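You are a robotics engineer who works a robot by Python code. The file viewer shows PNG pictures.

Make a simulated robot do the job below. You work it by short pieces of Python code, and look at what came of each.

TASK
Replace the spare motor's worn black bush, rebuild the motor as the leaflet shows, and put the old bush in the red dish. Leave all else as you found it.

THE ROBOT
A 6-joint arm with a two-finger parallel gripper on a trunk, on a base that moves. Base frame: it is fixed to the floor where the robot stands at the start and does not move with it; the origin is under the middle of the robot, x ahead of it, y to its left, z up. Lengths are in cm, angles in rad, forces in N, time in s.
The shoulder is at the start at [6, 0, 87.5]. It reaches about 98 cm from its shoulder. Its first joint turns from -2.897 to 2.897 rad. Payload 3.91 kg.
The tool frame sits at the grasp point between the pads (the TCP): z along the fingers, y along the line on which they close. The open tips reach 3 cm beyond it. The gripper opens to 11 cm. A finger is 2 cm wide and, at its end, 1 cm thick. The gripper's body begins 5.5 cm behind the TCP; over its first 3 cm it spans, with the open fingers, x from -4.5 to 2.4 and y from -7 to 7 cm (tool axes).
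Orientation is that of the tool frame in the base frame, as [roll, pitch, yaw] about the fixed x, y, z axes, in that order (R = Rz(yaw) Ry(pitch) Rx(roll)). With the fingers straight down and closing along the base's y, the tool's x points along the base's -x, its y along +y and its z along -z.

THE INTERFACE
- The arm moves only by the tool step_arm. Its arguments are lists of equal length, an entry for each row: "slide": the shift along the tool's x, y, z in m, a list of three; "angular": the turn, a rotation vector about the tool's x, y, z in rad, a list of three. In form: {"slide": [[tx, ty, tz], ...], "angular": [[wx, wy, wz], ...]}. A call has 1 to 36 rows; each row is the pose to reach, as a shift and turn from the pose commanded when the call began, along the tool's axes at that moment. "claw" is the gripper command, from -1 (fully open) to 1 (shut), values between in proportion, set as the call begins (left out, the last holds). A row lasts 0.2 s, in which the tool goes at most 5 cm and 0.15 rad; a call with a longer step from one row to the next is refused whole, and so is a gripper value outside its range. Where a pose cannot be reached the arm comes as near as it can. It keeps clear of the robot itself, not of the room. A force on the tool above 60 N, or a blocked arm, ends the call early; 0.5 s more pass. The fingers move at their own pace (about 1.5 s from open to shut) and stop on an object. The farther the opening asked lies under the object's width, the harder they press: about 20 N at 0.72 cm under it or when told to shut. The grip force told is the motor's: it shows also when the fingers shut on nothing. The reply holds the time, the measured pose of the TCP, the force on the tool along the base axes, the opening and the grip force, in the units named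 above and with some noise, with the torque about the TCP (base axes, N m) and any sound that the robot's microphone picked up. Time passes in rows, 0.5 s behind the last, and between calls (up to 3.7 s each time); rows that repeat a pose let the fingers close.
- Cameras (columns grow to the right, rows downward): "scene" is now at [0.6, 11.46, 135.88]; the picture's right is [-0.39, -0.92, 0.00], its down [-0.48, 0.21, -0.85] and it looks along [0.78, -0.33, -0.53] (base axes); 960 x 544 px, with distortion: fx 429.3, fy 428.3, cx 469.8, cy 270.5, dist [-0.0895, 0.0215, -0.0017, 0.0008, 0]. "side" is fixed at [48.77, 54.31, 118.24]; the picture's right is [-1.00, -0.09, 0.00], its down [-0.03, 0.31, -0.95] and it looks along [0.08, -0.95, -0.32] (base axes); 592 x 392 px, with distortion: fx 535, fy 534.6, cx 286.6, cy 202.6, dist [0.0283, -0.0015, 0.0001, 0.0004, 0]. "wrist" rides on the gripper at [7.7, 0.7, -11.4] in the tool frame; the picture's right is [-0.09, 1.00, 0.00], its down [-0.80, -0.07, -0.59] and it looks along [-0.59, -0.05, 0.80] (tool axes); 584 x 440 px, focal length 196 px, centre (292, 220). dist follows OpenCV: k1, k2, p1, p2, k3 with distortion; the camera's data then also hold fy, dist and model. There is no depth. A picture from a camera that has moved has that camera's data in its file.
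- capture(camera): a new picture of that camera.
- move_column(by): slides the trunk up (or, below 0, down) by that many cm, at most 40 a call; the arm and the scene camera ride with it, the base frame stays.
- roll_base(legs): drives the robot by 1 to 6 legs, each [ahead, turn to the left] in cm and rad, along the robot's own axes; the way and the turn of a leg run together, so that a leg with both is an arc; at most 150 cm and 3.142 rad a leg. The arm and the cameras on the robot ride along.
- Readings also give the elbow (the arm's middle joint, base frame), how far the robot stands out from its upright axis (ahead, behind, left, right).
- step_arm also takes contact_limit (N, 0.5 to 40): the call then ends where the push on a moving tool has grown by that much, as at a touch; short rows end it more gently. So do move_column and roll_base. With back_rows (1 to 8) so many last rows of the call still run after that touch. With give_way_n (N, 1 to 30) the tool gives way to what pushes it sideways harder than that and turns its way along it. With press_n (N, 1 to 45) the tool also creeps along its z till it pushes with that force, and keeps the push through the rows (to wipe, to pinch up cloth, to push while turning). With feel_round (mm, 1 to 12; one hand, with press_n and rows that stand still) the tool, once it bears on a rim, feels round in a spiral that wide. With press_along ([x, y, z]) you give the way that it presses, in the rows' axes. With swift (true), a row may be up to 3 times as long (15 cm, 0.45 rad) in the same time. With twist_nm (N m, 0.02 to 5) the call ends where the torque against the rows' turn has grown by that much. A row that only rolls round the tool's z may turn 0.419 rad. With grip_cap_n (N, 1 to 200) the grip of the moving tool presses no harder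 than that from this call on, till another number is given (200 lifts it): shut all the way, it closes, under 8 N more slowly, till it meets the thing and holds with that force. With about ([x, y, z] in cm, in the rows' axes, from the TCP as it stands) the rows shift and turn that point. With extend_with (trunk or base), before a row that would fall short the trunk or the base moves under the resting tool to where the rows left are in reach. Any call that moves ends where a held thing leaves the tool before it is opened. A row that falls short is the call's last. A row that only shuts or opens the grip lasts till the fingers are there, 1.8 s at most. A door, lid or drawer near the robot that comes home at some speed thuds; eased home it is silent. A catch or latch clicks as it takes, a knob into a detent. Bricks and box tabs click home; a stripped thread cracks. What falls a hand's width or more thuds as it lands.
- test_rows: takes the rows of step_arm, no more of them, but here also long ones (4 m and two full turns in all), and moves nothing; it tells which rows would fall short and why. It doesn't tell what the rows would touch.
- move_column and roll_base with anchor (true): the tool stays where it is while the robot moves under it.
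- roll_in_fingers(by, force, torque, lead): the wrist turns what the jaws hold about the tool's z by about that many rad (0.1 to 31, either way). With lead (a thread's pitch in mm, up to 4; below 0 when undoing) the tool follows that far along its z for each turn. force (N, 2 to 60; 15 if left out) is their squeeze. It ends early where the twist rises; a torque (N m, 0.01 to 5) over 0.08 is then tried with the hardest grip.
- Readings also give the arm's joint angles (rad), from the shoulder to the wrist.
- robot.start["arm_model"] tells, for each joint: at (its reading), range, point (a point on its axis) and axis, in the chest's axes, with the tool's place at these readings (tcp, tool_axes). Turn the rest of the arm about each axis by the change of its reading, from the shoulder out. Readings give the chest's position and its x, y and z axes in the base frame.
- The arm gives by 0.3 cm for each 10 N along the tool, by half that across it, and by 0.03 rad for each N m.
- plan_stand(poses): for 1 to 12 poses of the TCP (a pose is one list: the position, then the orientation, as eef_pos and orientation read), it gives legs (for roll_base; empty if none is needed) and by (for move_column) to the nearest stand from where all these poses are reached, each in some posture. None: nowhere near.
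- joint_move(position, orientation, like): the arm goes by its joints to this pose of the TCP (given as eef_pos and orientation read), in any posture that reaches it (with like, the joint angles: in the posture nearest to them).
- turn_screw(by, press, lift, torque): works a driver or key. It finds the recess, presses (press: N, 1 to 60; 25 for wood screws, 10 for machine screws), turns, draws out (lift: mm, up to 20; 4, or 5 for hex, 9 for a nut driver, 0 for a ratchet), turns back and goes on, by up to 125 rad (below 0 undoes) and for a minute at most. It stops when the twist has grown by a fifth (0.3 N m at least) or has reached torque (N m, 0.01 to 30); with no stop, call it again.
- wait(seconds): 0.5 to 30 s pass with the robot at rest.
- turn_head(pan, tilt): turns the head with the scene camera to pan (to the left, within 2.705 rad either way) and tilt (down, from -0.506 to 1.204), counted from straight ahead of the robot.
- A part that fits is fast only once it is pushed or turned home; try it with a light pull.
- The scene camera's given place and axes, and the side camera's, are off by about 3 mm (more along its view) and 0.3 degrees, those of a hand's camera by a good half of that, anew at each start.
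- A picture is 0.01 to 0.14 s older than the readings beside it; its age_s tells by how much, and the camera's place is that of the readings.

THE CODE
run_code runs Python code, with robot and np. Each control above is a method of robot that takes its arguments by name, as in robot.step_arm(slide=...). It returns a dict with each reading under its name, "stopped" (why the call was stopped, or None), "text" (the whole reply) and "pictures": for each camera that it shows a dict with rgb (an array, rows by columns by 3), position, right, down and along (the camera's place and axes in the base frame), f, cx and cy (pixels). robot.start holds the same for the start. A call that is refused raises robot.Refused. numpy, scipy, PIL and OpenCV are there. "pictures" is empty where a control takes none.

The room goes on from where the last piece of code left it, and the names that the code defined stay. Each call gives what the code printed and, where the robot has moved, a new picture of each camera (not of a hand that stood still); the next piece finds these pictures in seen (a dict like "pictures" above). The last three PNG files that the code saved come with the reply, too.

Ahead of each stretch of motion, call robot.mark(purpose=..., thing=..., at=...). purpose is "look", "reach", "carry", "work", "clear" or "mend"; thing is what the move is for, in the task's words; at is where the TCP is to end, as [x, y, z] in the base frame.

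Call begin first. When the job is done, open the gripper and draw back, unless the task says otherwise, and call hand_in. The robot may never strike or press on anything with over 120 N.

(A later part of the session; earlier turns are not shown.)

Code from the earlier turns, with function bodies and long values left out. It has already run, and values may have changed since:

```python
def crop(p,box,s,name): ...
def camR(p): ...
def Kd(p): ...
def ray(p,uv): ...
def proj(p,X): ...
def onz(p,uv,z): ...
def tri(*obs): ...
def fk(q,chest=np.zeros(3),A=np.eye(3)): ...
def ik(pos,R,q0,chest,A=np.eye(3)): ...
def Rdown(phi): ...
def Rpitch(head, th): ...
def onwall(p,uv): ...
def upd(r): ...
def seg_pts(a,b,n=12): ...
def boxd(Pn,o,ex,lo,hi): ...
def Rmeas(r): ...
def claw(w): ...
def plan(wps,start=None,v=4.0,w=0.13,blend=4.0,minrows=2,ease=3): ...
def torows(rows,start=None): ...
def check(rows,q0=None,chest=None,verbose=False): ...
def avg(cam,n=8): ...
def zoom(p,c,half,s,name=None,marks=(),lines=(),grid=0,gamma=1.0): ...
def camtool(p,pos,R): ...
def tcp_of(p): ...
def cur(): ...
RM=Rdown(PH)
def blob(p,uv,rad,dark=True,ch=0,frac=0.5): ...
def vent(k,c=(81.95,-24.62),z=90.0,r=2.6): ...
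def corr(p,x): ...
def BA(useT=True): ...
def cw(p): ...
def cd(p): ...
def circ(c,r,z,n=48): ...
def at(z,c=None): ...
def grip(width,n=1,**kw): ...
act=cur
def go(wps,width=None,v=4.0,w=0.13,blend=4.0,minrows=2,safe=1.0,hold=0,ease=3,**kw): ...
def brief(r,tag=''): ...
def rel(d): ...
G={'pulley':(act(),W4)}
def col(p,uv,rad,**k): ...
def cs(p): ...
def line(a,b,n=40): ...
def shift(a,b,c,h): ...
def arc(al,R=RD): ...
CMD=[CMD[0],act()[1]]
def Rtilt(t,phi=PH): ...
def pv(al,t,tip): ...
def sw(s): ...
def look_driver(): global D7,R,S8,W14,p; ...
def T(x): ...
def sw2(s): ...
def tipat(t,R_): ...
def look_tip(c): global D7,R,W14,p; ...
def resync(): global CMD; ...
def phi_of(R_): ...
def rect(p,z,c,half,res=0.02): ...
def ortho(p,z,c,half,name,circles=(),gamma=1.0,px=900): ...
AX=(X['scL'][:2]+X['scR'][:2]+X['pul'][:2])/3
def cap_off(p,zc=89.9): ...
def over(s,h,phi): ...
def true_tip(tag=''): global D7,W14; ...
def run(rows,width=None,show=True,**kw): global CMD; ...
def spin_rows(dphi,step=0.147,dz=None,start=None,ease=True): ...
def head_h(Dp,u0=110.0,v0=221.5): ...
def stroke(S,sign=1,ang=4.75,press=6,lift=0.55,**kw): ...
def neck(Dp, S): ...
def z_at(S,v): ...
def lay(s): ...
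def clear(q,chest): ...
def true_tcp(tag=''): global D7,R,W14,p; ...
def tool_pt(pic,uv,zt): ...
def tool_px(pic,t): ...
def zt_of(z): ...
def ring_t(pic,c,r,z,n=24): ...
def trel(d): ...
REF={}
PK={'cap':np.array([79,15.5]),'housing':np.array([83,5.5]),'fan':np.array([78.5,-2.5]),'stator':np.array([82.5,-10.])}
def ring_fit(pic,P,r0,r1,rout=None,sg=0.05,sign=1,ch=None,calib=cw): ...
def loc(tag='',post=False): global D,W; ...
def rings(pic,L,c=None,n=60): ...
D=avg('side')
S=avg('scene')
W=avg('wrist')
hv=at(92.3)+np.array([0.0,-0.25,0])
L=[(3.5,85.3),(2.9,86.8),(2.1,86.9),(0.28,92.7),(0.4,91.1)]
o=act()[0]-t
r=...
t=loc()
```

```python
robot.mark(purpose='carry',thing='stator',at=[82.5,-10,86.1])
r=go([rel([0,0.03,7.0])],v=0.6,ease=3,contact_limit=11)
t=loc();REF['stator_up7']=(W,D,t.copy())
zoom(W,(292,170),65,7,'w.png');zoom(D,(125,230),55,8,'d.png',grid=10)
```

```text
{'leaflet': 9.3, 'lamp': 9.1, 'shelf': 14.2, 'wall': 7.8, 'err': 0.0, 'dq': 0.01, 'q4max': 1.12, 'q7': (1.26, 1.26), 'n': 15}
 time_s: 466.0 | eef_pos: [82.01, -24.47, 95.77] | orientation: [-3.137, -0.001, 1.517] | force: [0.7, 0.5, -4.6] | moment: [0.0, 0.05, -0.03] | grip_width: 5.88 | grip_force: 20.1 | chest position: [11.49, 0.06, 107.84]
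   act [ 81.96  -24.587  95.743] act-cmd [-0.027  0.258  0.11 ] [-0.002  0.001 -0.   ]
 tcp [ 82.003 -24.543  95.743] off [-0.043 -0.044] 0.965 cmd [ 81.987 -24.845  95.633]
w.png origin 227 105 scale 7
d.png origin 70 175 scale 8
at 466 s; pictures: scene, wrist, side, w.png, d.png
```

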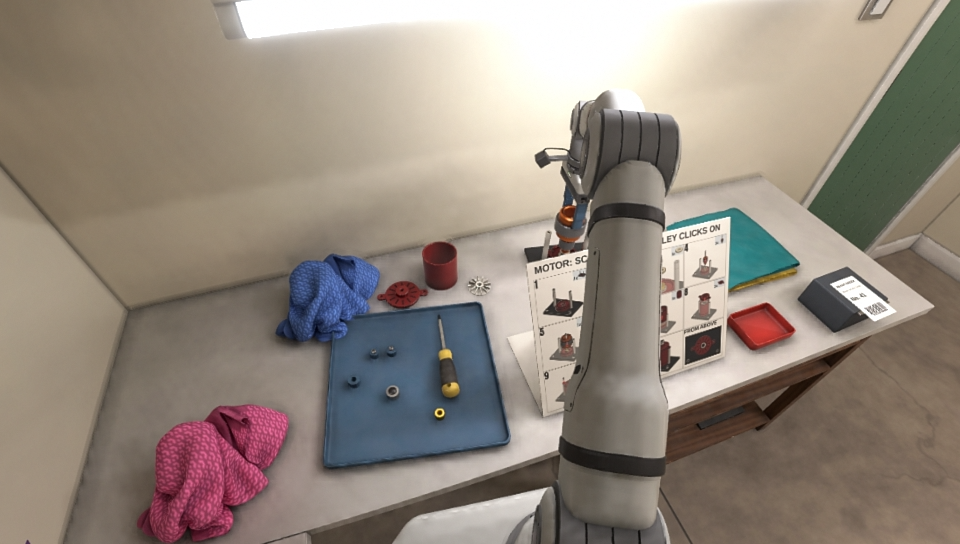

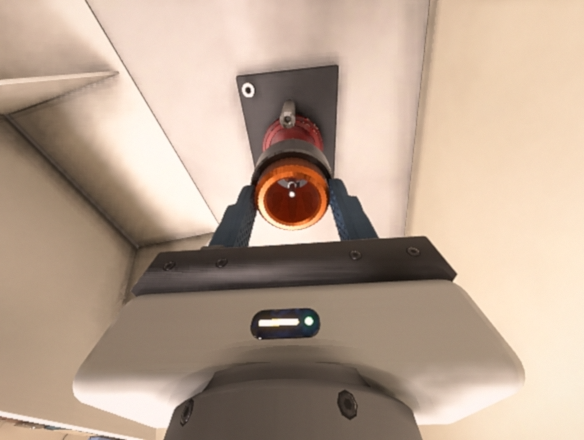

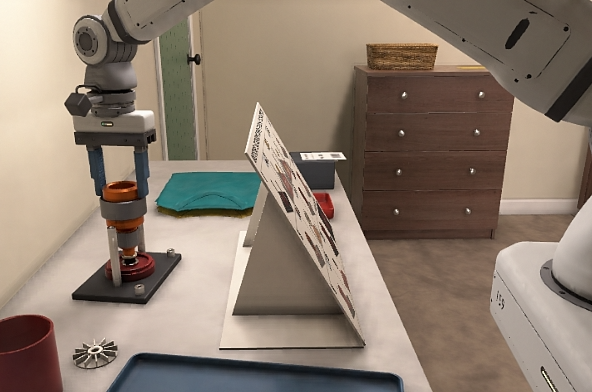

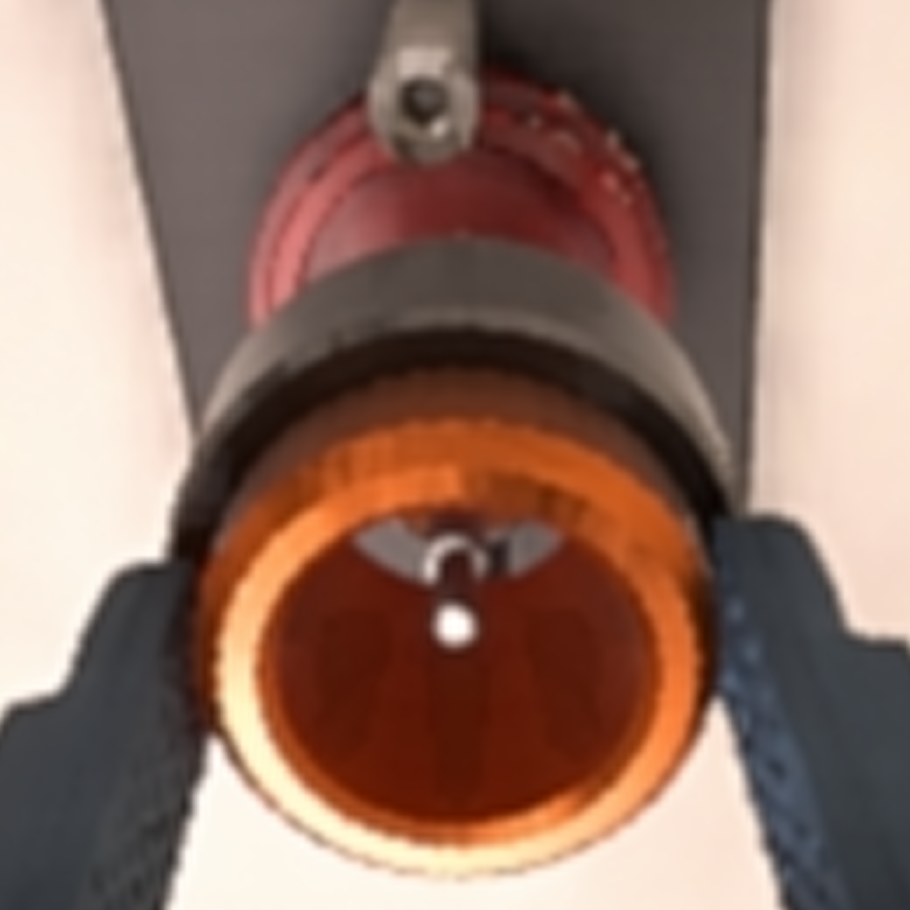

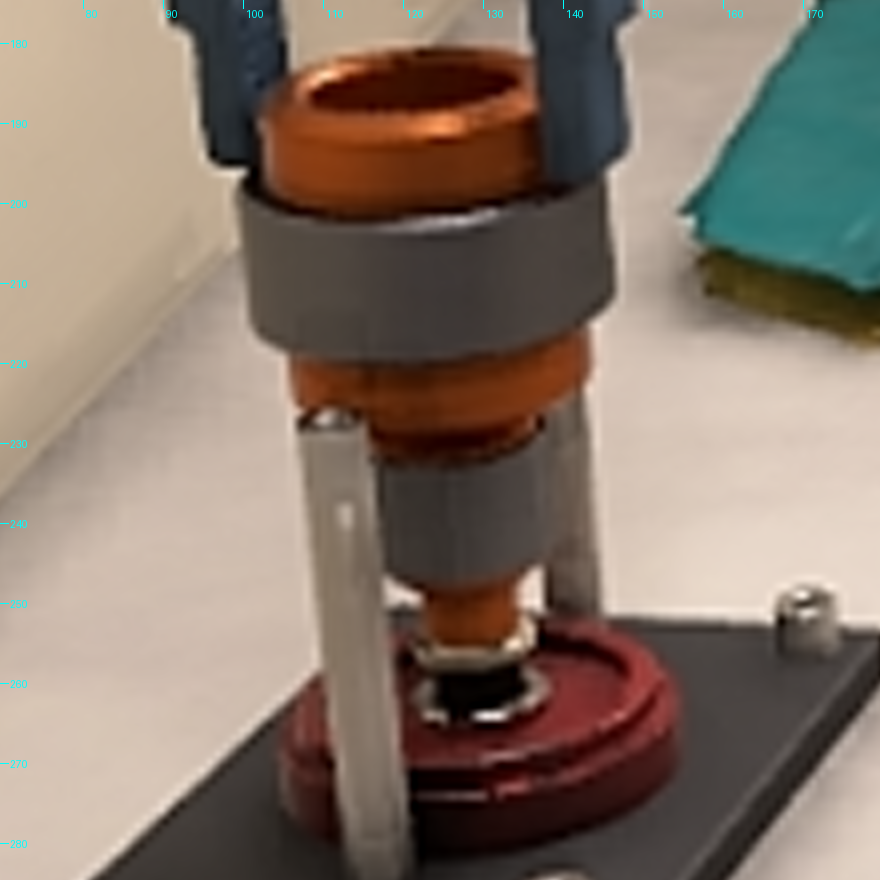

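```python
r=go([rel([0,0,6.6]),(at(102.3,PK['stator']+[0,-1.5]),RM),(at(94,PK['stator']),RM),(at(87.3,PK['stator']),RM)],v=3,blend=1.0)
S=avg('scene')
r=go([rel([0,0,-1.9])],v=0.25,ease=1,contact_limit=5)
W=avg('wrist');D=avg('side')
zoom(D,(112,270),90,5,'d.png',grid=10)
```

```text
{'leaflet': 10.5, 'lamp': 5.6, 'shelf': 10.7, 'wall': 5.7, 'err': 0.0, 'dq': 0.06, 'q4max': 1.31, 'q7': (1.26, 1.47), 'n': 15}
 time_s: 469.5 | eef_pos: [82.54, -9.67, 87.34] | orientation: [-3.137, 0.001, 1.517] | force: [0.8, 0.6, -5.1] | moment: [0.02, -0.02, -0.02] | grip_width: 5.88 | grip_force: 19.5 | chest position: [11.49, 0.07, 107.84]
   act [82.471 -9.795 87.334] act-cmd [-0.029  0.205  0.034] [-0.001  0.003  0.001]
{'leaflet': 9.5, 'lamp': 7.9, 'shelf': 13.4, 'wall': 5.7, 'err': 0.0, 'dq': 0.0, 'q4max': 1.31, 'q7': (1.47, 1.47), 'n': 9}
 time_s: 471.9 | eef_pos: [82.57, -9.81, 86.06] | orientation: [-3.137, 0.001, 1.517] | force: [-1.1, -0.6, -4.0] | moment: [-0.02, 0.01, -0.03] | grip_width: 5.88 | grip_force: 20.5 | chest position: [11.49, 0.06, 107.84] | stopped in row 9: the force on the tool changed by as much as was asked; the commanded pose now lies on the row's line, as far along as the tool got
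   act [82.501 -9.701 86.03 ] act-cmd [0.001 0.299 0.63 ] [-0.001  0.003  0.002]
   cmd on line [ 82.5   -10.     86.043]
d.png origin 22 180 scale 5
at 472 s; pictures: scene, wrist, side, d.png
```

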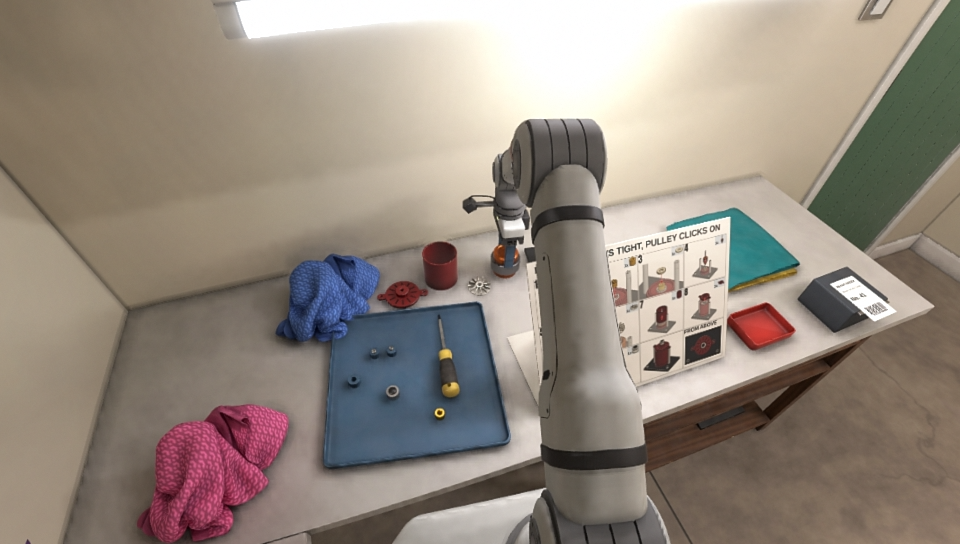

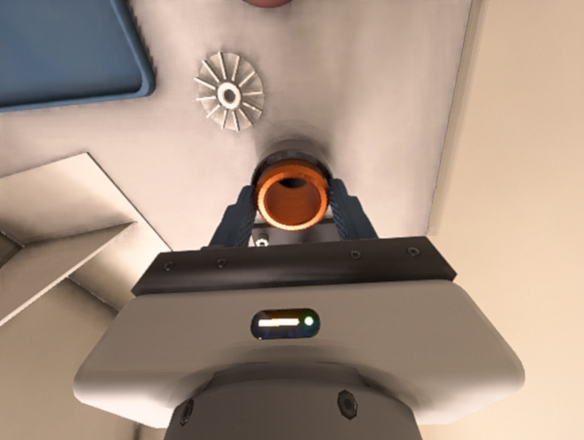

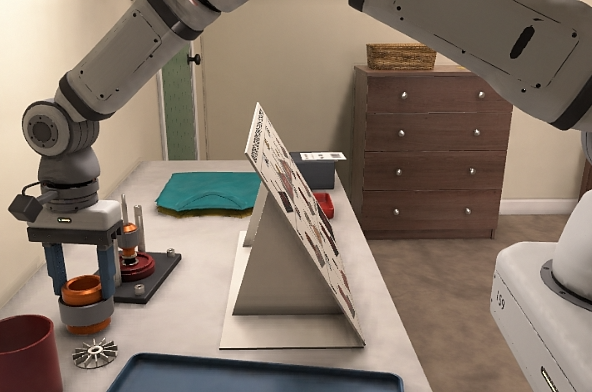

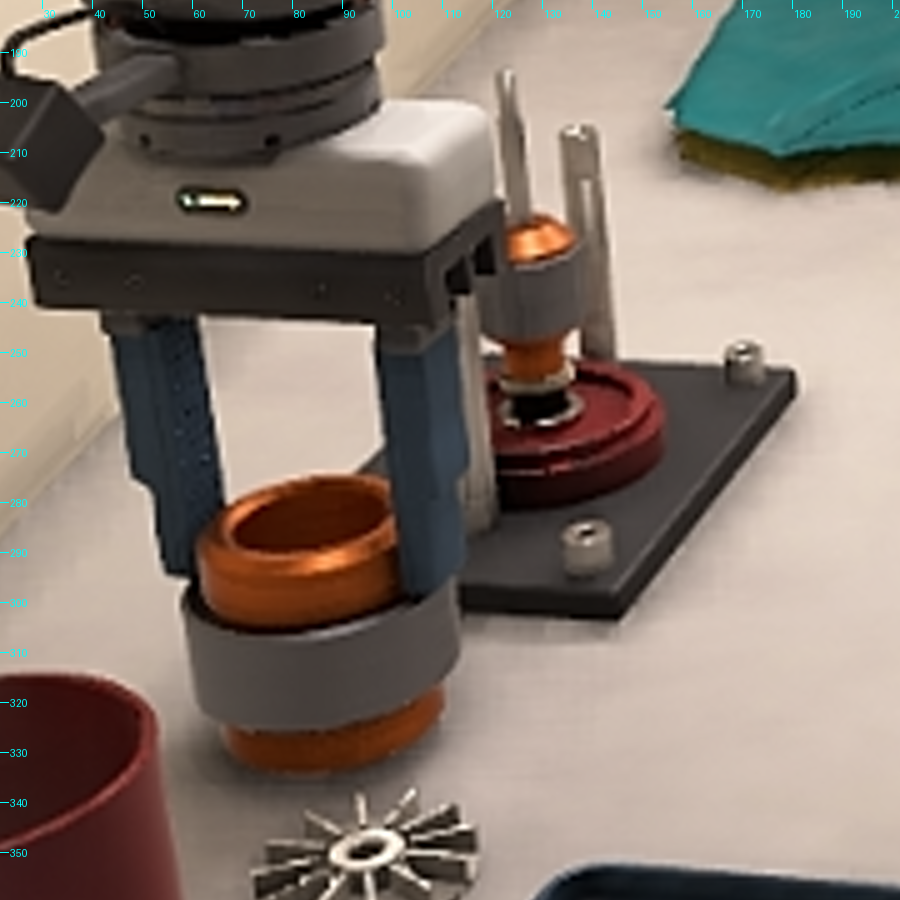

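```python
G['stator_park']=(act(),W,list(CMD))
robot.mark(purpose='clear',thing='stator',at=[82.5,-10,89])
grip(6.9)
robot.mark(purpose='reach',thing='rotor',at=[82.0,-24.6,90.7])
hv=at(92.2)+np.array([0.0,-0.25,0])
r=go([rel([0,0,4]),(np.array([82.35,-15,93.3]),RM),(hv+[0.1,2,1.0],RM),(hv,RM)],v=3,blend=2.5)
t=loc();REF['rotor_hover']=(W,D,t.copy())
L=[(1.9,86.2),(1.0,87.3),(0.28,92.7),(0.4,91.1)]
o=act()[0]-t
zoom(W,(292,175),55,9,'w.png',grid=10,lines=rings(cw(W),L,AX+o[:2],n=40))
L=[(1.9,86.2),(1.9,83.7),(0.9,82.1),(1.2,82.0),(1.2,81.7),(0.9,80.8),(1.3,80.8),(3.5,80.9),(3.0,80.9)]
zoom(D,(127,245),32,14,'d.png',grid=10,lines=rings(cd(D),L,n=30))
```

```text
time_s: 472.4 | eef_pos: [82.54, -9.75, 85.93] | orientation: [-3.137, 0.001, 1.517] | force: [-0.4, 0.1, -0.6] | mean force: [-0.44, -0.19, -1.23] | moment: [0.0, 0.01, 0.02] | grip_width: 6.86 | grip_force: 0.1 | chest position: [11.46, 0.07, 107.85]
   at [82.401 -9.701 85.849]
{'leaflet': 10.2, 'lamp': 7.2, 'shelf': 12.4, 'wall': 5.7, 'err': 0.0, 'dq': 0.04, 'q4max': 1.3, 'q7': (1.26, 1.47), 'n': 10}
 time_s: 474.8 | eef_pos: [81.7, -24.58, 91.84] | orientation: [-3.137, -0.001, 1.517] | force: [-0.6, -0.3, -1.0] | moment: [-0.01, -0.04, 0.0] | grip_width: 6.86 | grip_force: 0.0 | chest position: [11.46, 0.05, 107.84]
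   act [ 81.774 -24.668  91.925] act-cmd [-0.232  0.188 -0.275] [-0.001  0.004  0.002]
 tcp [ 81.756 -24.753  91.925] off [0.018 0.085] 0.949 cmd [ 82.006 -24.856  92.2  ]
w.png origin 237 120 scale 9
d.png origin 95 213 scale 14
at 475 s; pictures: scene, wrist, side, w.png, d.png
```

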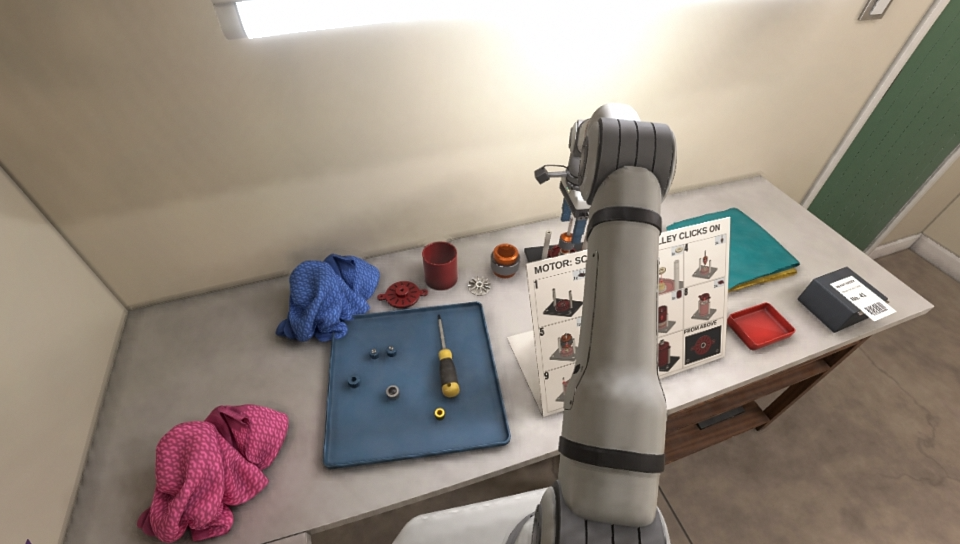

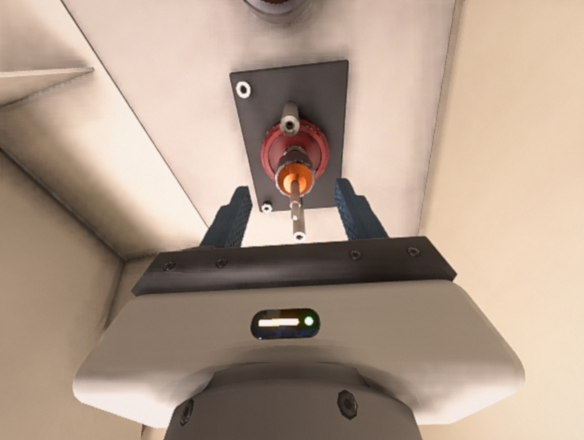

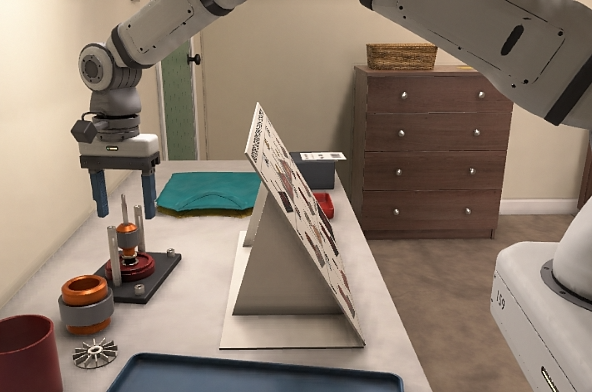

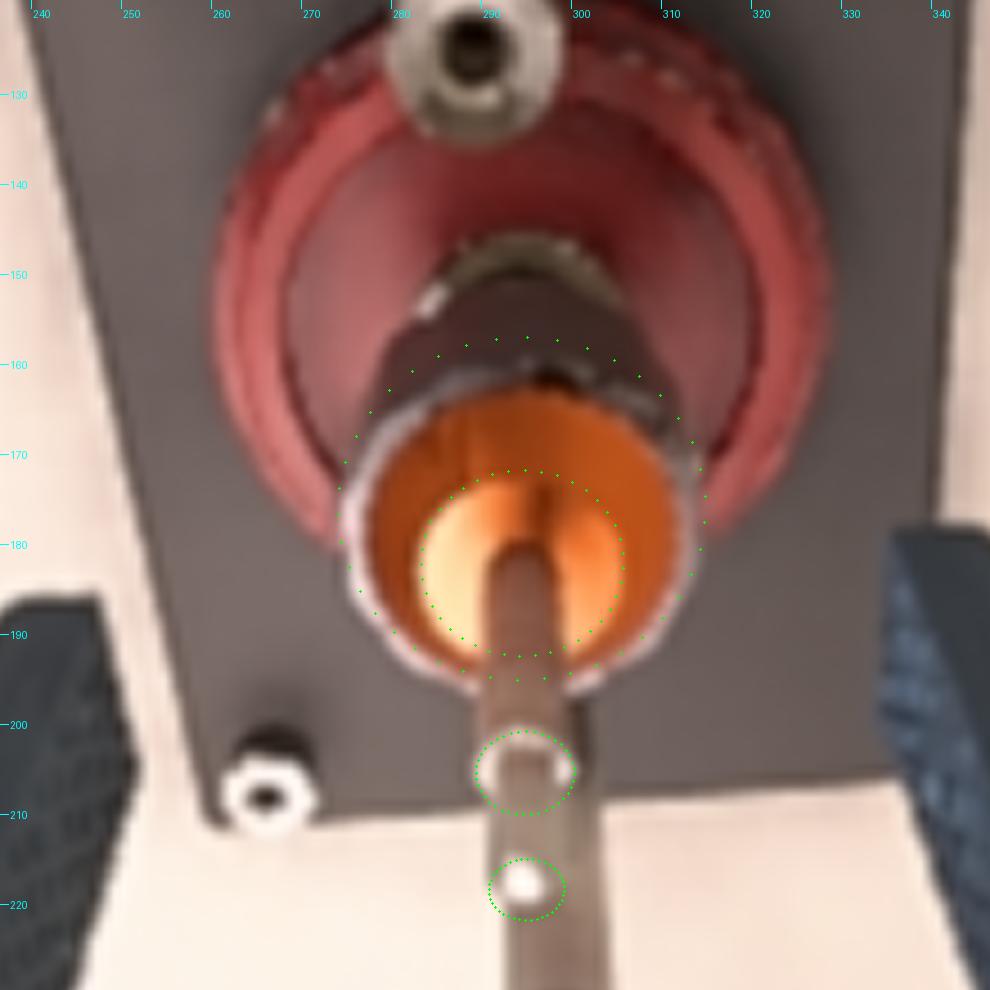

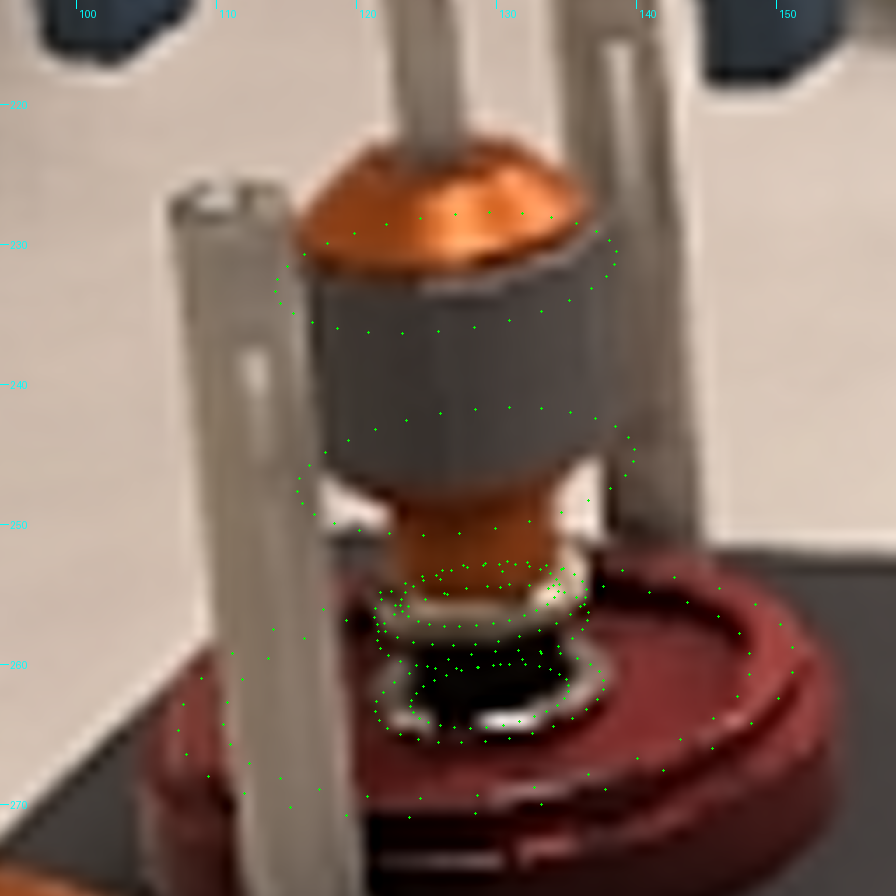

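```python
BM=np.array([0.05,0.24,0.0])
def ax(z,d=(0,0)): return (at(z)-BM+np.r_[d,0],RM)
r=go([ax(90.7)],v=0.5,ease=2,width=2.0,contact_limit=4)
t=loc()
if not r['stopped'] and np.abs(t[:2]-AX[:2]).max()<0.13:
    r=grip(0)
    t=loc()
G['rotor']=(act(),W,list(CMD),t.copy());REF['rotor_grip']=(W,D,t.copy())
zoom(W,(292,180),65,7,'w.png');zoom(D,(125,235),50,9,'d.png',grid=10)
```

```text
{'leaflet': 10.5, 'lamp': 9.8, 'shelf': 15.1, 'wall': 7.8, 'err': 0.0, 'dq': 0.01, 'q4max': 1.12, 'q7': (1.26, 1.26), 'n': 5}
 time_s: 476.2 | eef_pos: [81.88, -24.68, 90.61] | orientation: [-3.139, 0.001, 1.517] | force: [0.0, 0.9, 2.1] | moment: [-0.04, -0.06, -0.01] | grip_width: 2.07 | grip_force: 0.3 | chest position: [11.44, 0.07, 107.85]
   act [ 81.91  -24.739  90.643] act-cmd [-0.046  0.107 -0.057] [-0.002  0.003  0.001]
 tcp [ 81.981 -24.595  90.643] off [-0.07  -0.144] 0.944 cmd [ 81.956 -24.846  90.7  ]
 time_s: 477.0 | eef_pos: [81.83, -24.66, 90.63] | orientation: [-3.139, 0.001, 1.517] | force: [-0.2, 0.2, 3.0] | mean force: [0.55, 0.06, 3.14] | moment: [-0.01, 0.0, 0.01] | grip_width: 0.78 | grip_force: 20.3 | chest position: [11.43, 0.07, 107.84]
   at [ 81.875 -24.72   90.652]
 tcp [ 81.943 -24.582  90.652] off [-0.068 -0.138] 0.938 cmd [ 81.956 -24.846  90.7  ]
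w.png origin 227 115 scale 7
d.png origin 75 185 scale 9
at 477 s; pictures: scene, wrist, side, w.png, d.png
```

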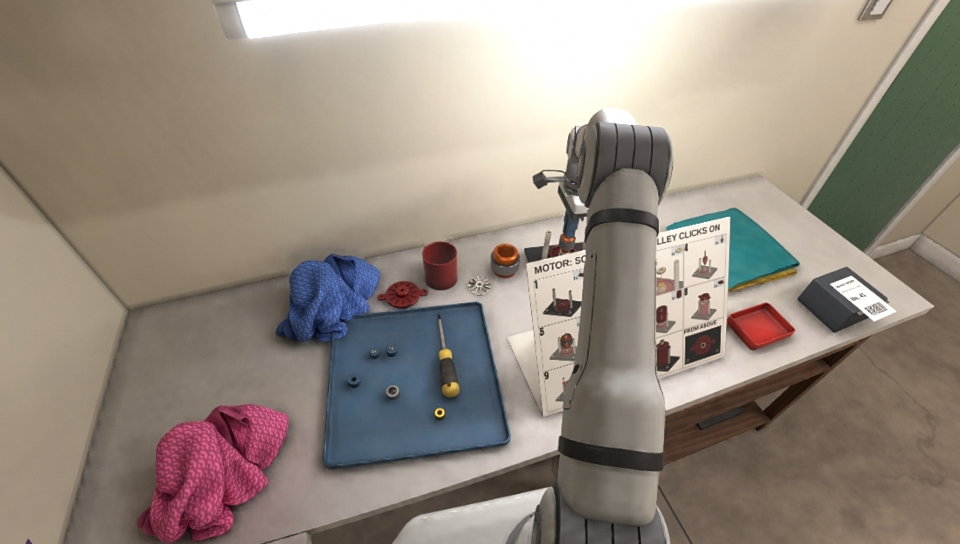

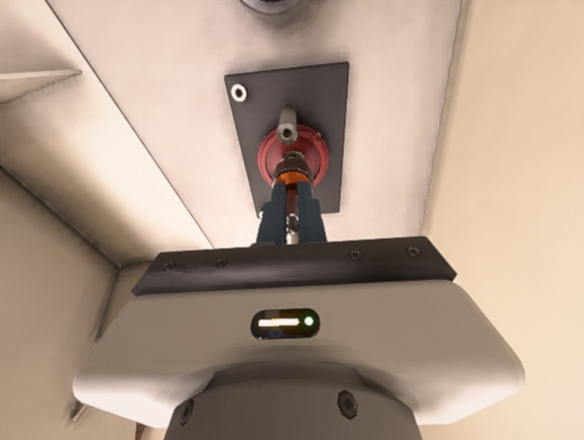

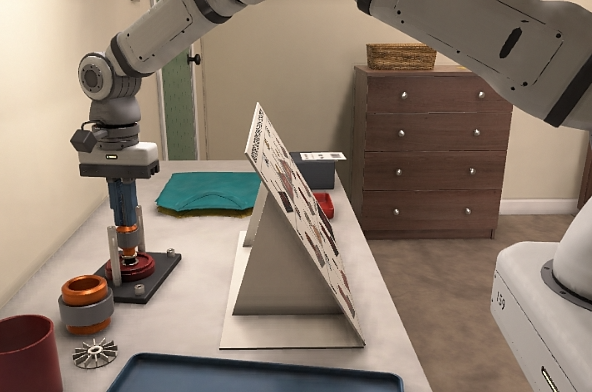

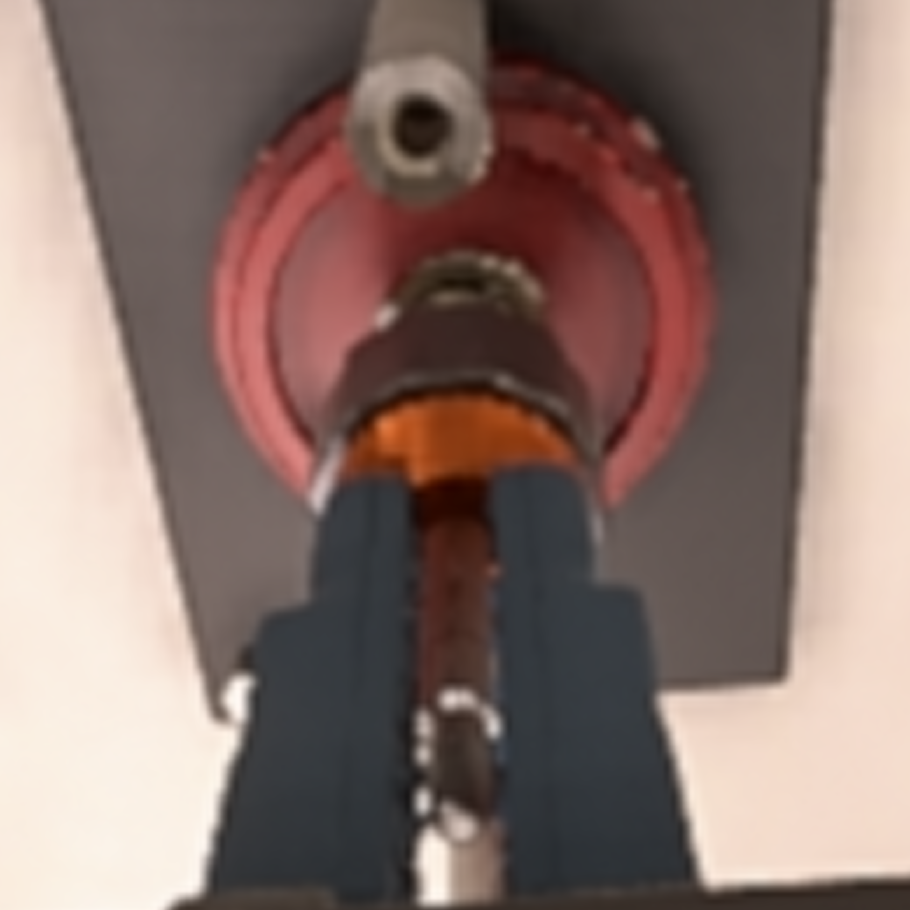

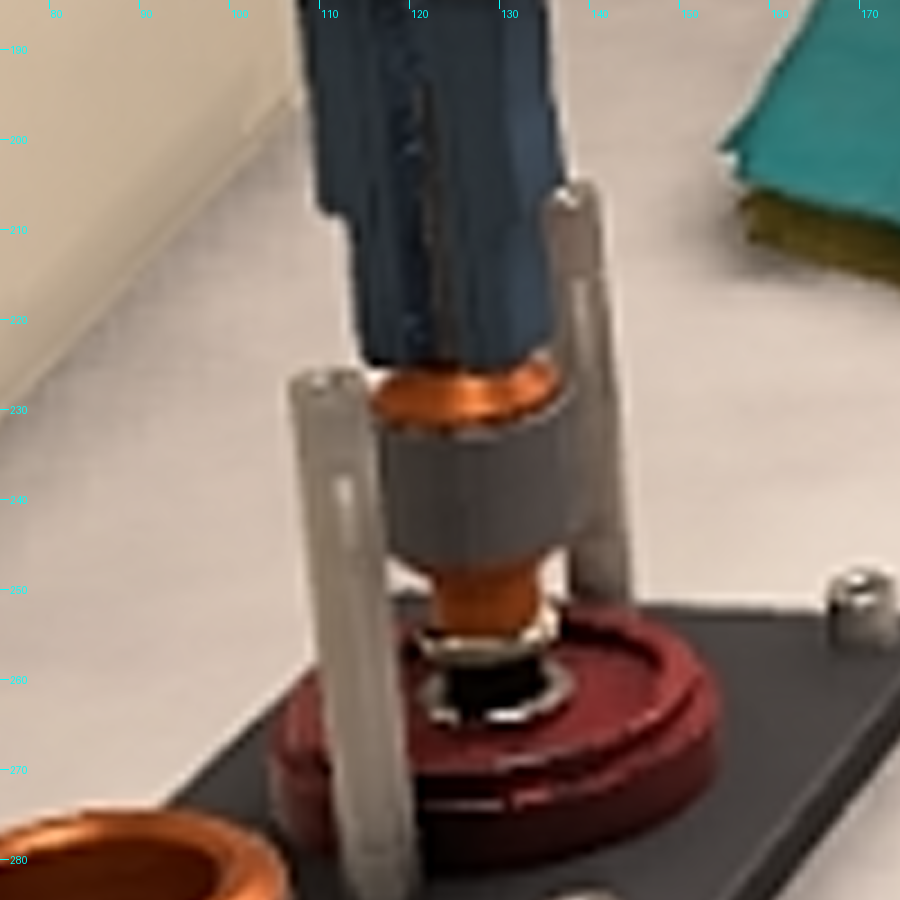

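```python
robot.mark(purpose='carry',thing='rotor',at=[82.5,-10,88.3])
r=go([rel([0,0,3.4])],v=0.45,ease=3,contact_limit=10)
t=loc();REF['rotor_up']=(W,D,t.copy())
zoom(W,(292,165),45,10,'w.png');zoom(D,(127,240),36,12,'d.png',grid=10)
```

```text
{'leaflet': 10.6, 'lamp': 9.4, 'shelf': 14.5, 'wall': 7.9, 'err': 0.0, 'dq': 0.01, 'q4max': 1.12, 'q7': (1.26, 1.26), 'n': 10}
 time_s: 479.2 | eef_pos: [81.94, -24.55, 93.83] | orientation: [-3.137, 0.001, 1.517] | force: [-0.9, -0.2, -2.3] | moment: [-0.01, 0.02, -0.02] | grip_width: 0.78 | grip_force: 19.9 | chest position: [11.48, 0.06, 107.84]
   act [ 81.986 -24.657  93.878] act-cmd [ 0.03   0.189 -0.222] [-0.     0.005  0.002]
 tcp [ 82.003 -24.654  93.878] off [-0.017 -0.002] 0.963 cmd [ 81.956 -24.846  94.1  ]
w.png origin 247 120 scale 10
d.png origin 91 204 scale 12
at 479 s; pictures: scene, wrist, side, w.png, d.png
```

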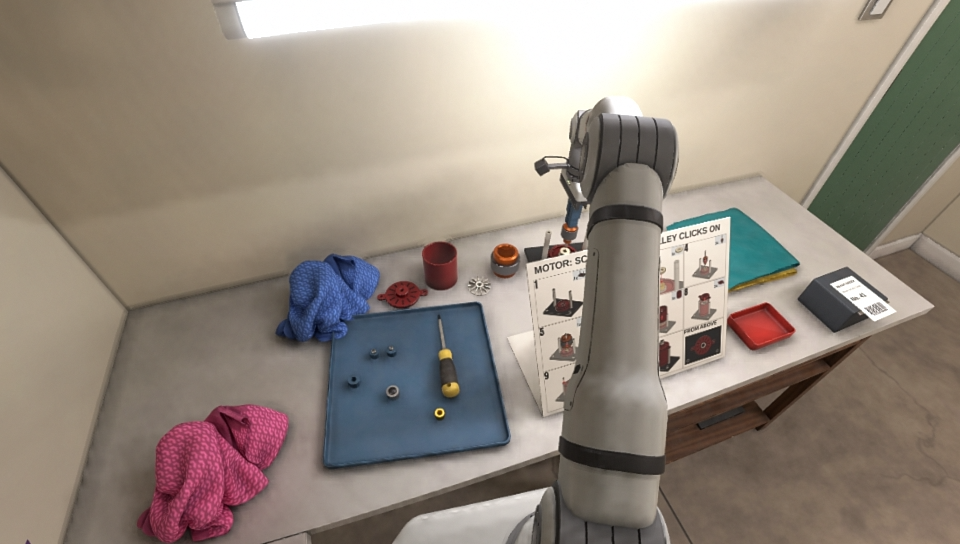

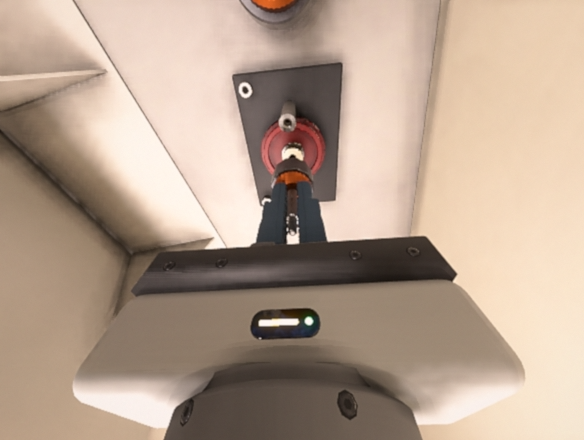

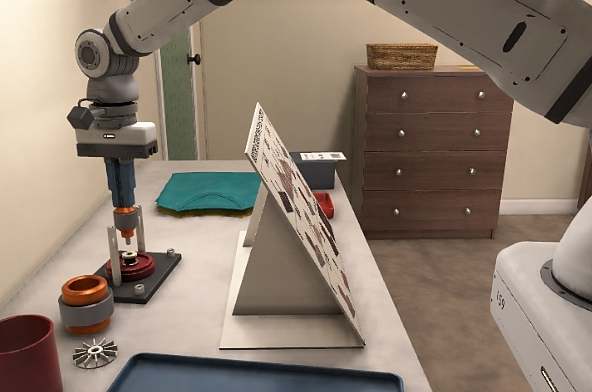

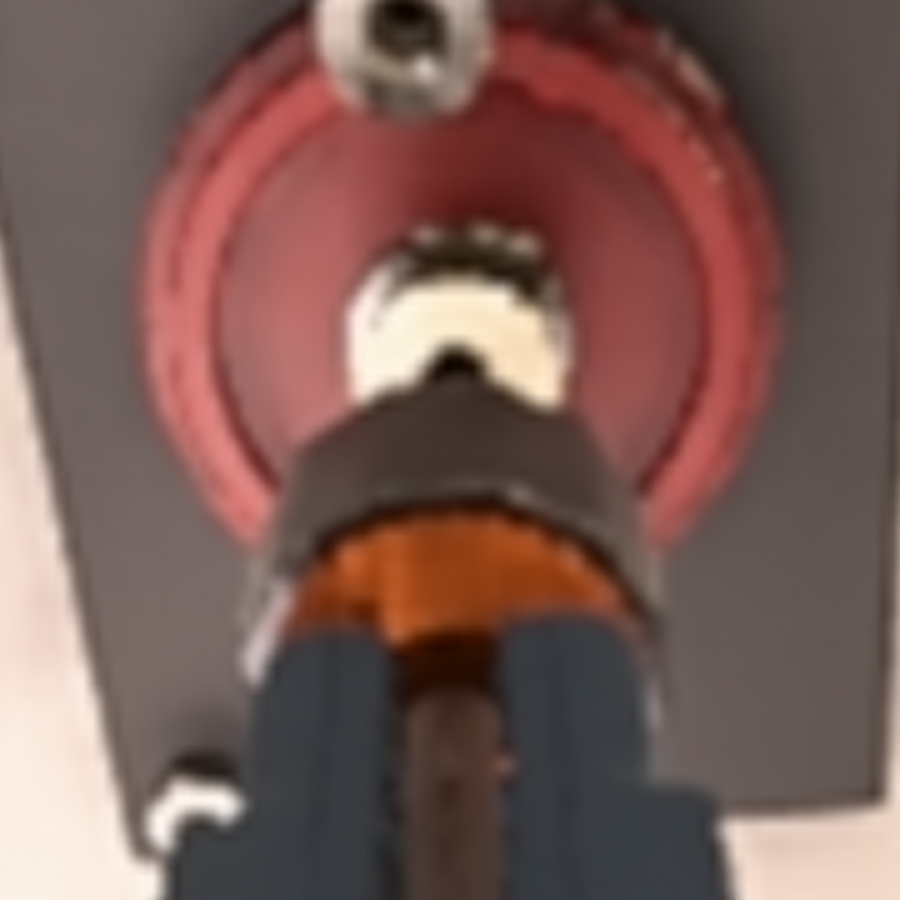

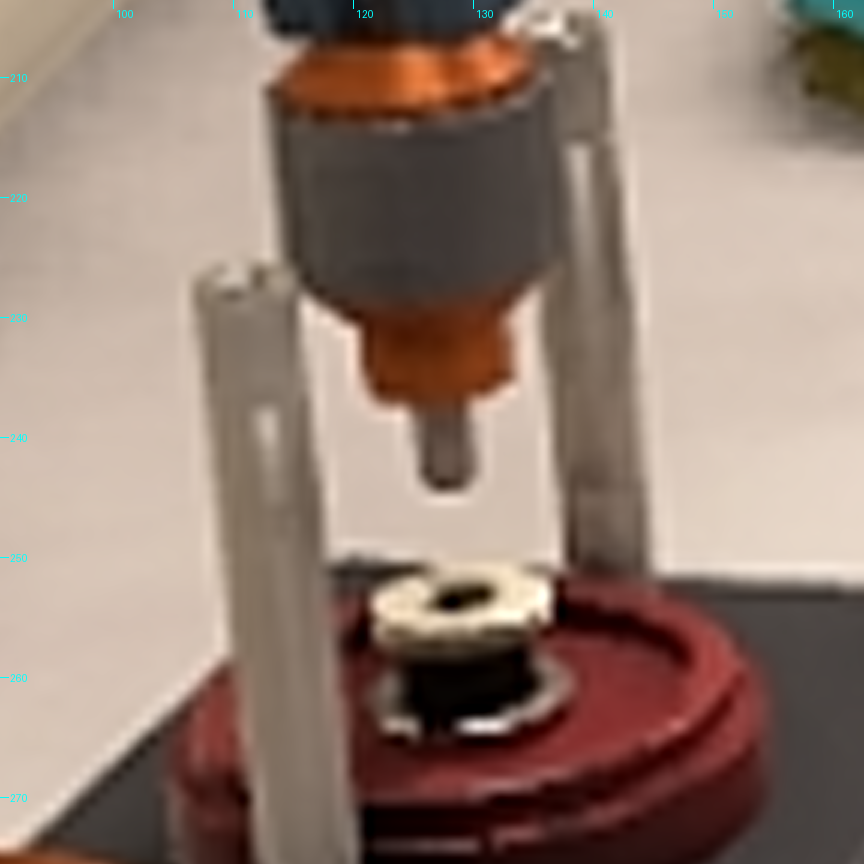

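```python
r=go([rel([0,0,6.4]),(at(100.5,PK['stator']+[0,-1.0]),RM),(at(97,PK['stator']),RM),(at(92.6,PK['stator']),RM)],v=3,blend=1.5)
W=avg('wrist');D=avg('side');p,R=act()
L=[(2.95,84.2),(2.15,84.5)]
zoom(W,(292,170),50,9,'w.png',lines=[ring_t(W,(0,0),rr,zt_of(z),40) for rr,z in L]);zoom(D,(88,285),45,10,'d.png',grid=10)
```

```text
{'leaflet': 12.2, 'lamp': 6.2, 'shelf': 10.8, 'wall': 5.7, 'err': 0.0, 'dq': 0.05, 'q4max': 1.29, 'q7': (1.26, 1.47), 'n': 12}
 time_s: 482.1 | eef_pos: [82.35, -9.88, 92.27] | orientation: [-3.139, 0.001, 1.517] | force: [0.1, -0.1, -3.0] | moment: [0.0, 0.0, 0.02] | grip_width: 0.78 | grip_force: 20.3 | chest position: [11.48, 0.06, 107.84]
   act [82.387 -9.835 92.272] act-cmd [-0.113  0.165 -0.328] [-0.001  0.003  0.002]
w.png origin 242 120 scale 9
d.png origin 43 240 scale 10
at 482 s; pictures: scene, wrist, side, w.png, d.png
```

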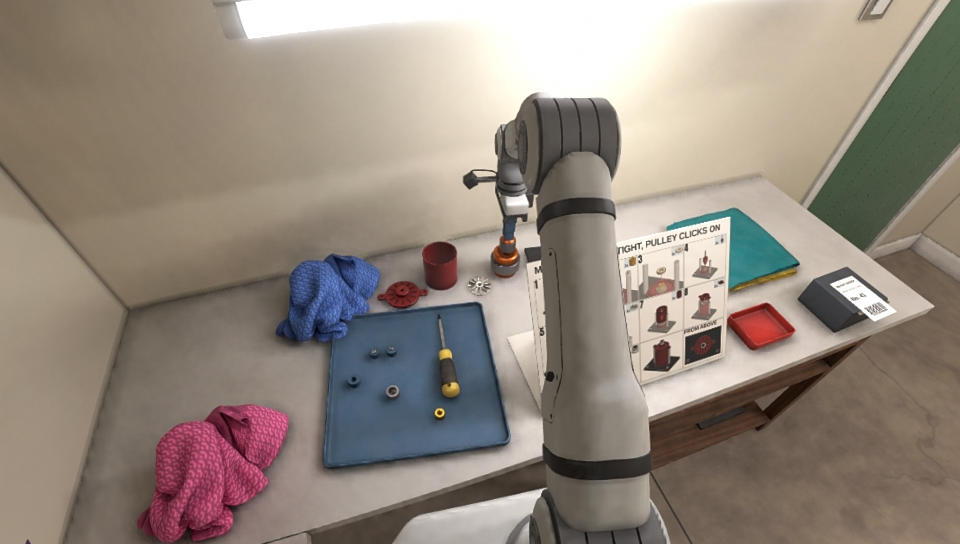

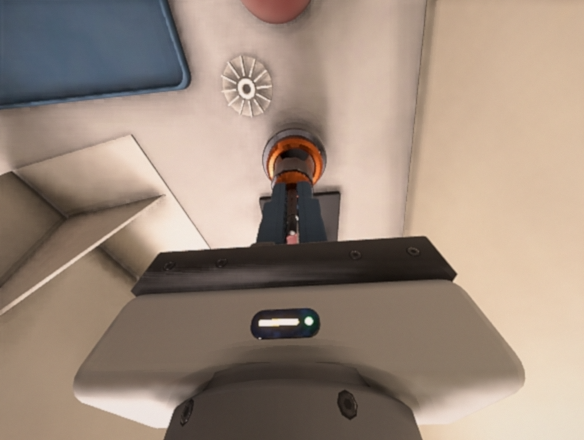

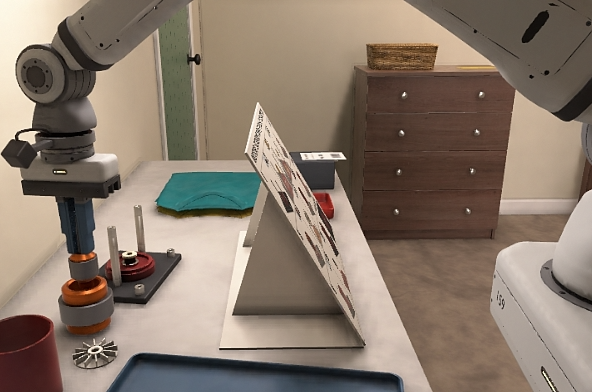

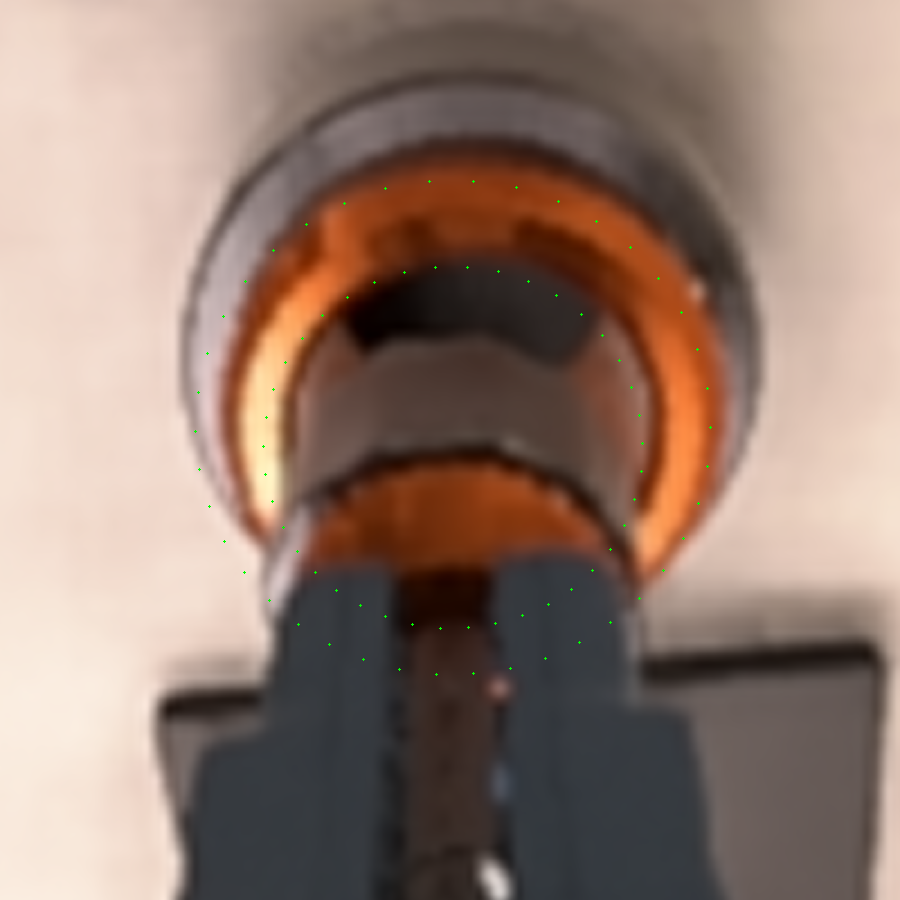

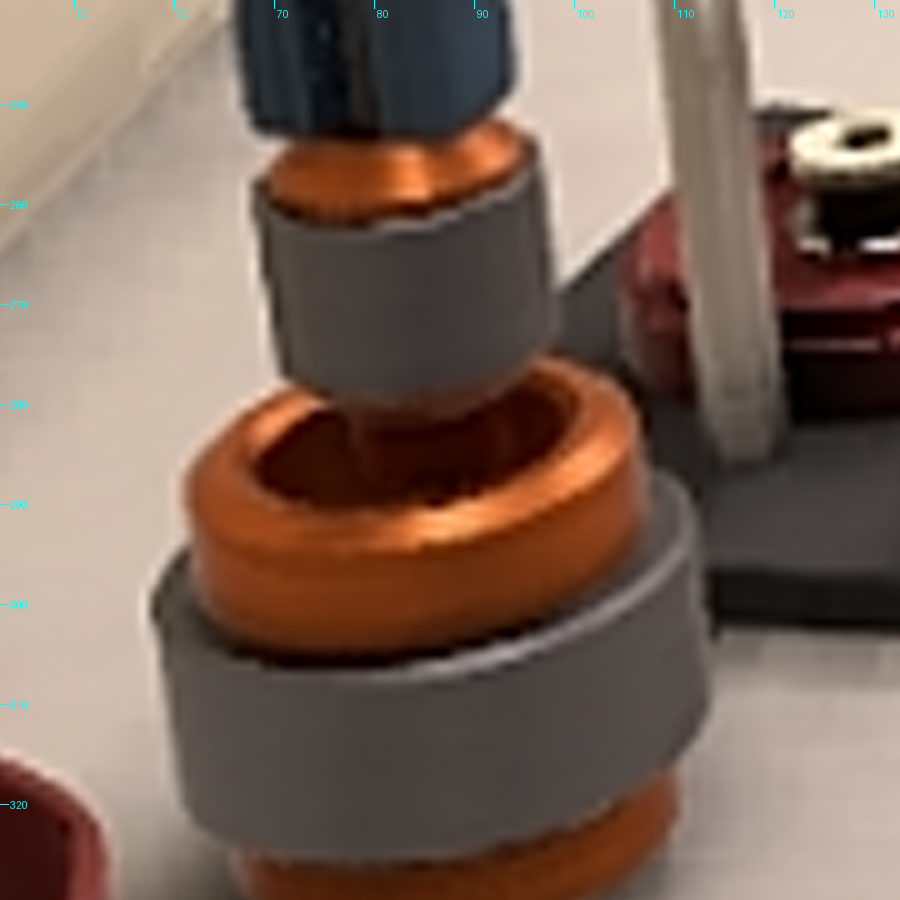

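```python
r=go([rel([0.07,0.06,-0.6]),rel([0.07,0.06,-3.7])],v=0.5,ease=2,blend=0.3,contact_limit=4)
if not r['stopped']:
    r=go([rel([0,0,-1.1])],v=0.15,ease=1,contact_limit=3)
W=avg('wrist');D=avg('side');p,R=act()
L=[(2.95,84.2),(2.15,84.5)]
zoom(W,(292,180),50,9,'w.png',lines=[ring_t(W,(0,0),rr,zt_of(z),40) for rr,z in L]);zoom(D,(88,285),45,10,'d.png',grid=10)
```

```text
{'leaflet': 11.4, 'lamp': 6.7, 'shelf': 11.8, 'wall': 5.6, 'err': 0.0, 'dq': 0.01, 'q4max': 1.3, 'q7': (1.47, 1.47), 'n': 10}
 time_s: 484.6 | eef_pos: [82.6, -9.78, 88.79] | orientation: [-3.139, 0.001, 1.517] | force: [0.3, 0.7, -3.3] | moment: [0.04, 0.06, 0.0] | grip_width: 0.78 | grip_force: 19.5 | chest position: [11.48, 0.07, 107.84]
   act [82.531 -9.644 88.734] act-cmd [-0.039  0.296 -0.166] [-0.     0.002  0.001]
{'leaflet': 10.8, 'lamp': 7.4, 'shelf': 12.9, 'wall': 5.6, 'err': 0.0, 'dq': 0.0, 'q4max': 1.3, 'q7': (1.47, 1.47), 'n': 9}
 time_s: 486.7 | eef_pos: [82.54, -9.68, 87.71] | orientation: [-3.139, 0.001, 1.517] | force: [0.8, 0.1, -2.2] | moment: [0.01, -0.01, 0.01] | grip_width: 0.78 | grip_force: 20.0 | chest position: [11.47, 0.07, 107.84]
   act [82.458 -9.76  87.784] act-cmd [-0.112  0.18  -0.016] [-0.004  0.002  0.002]
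w.png origin 242 130 scale 9
d.png origin 43 240 scale 10
at 487 s; pictures: scene, wrist, side, w.png, d.png
```

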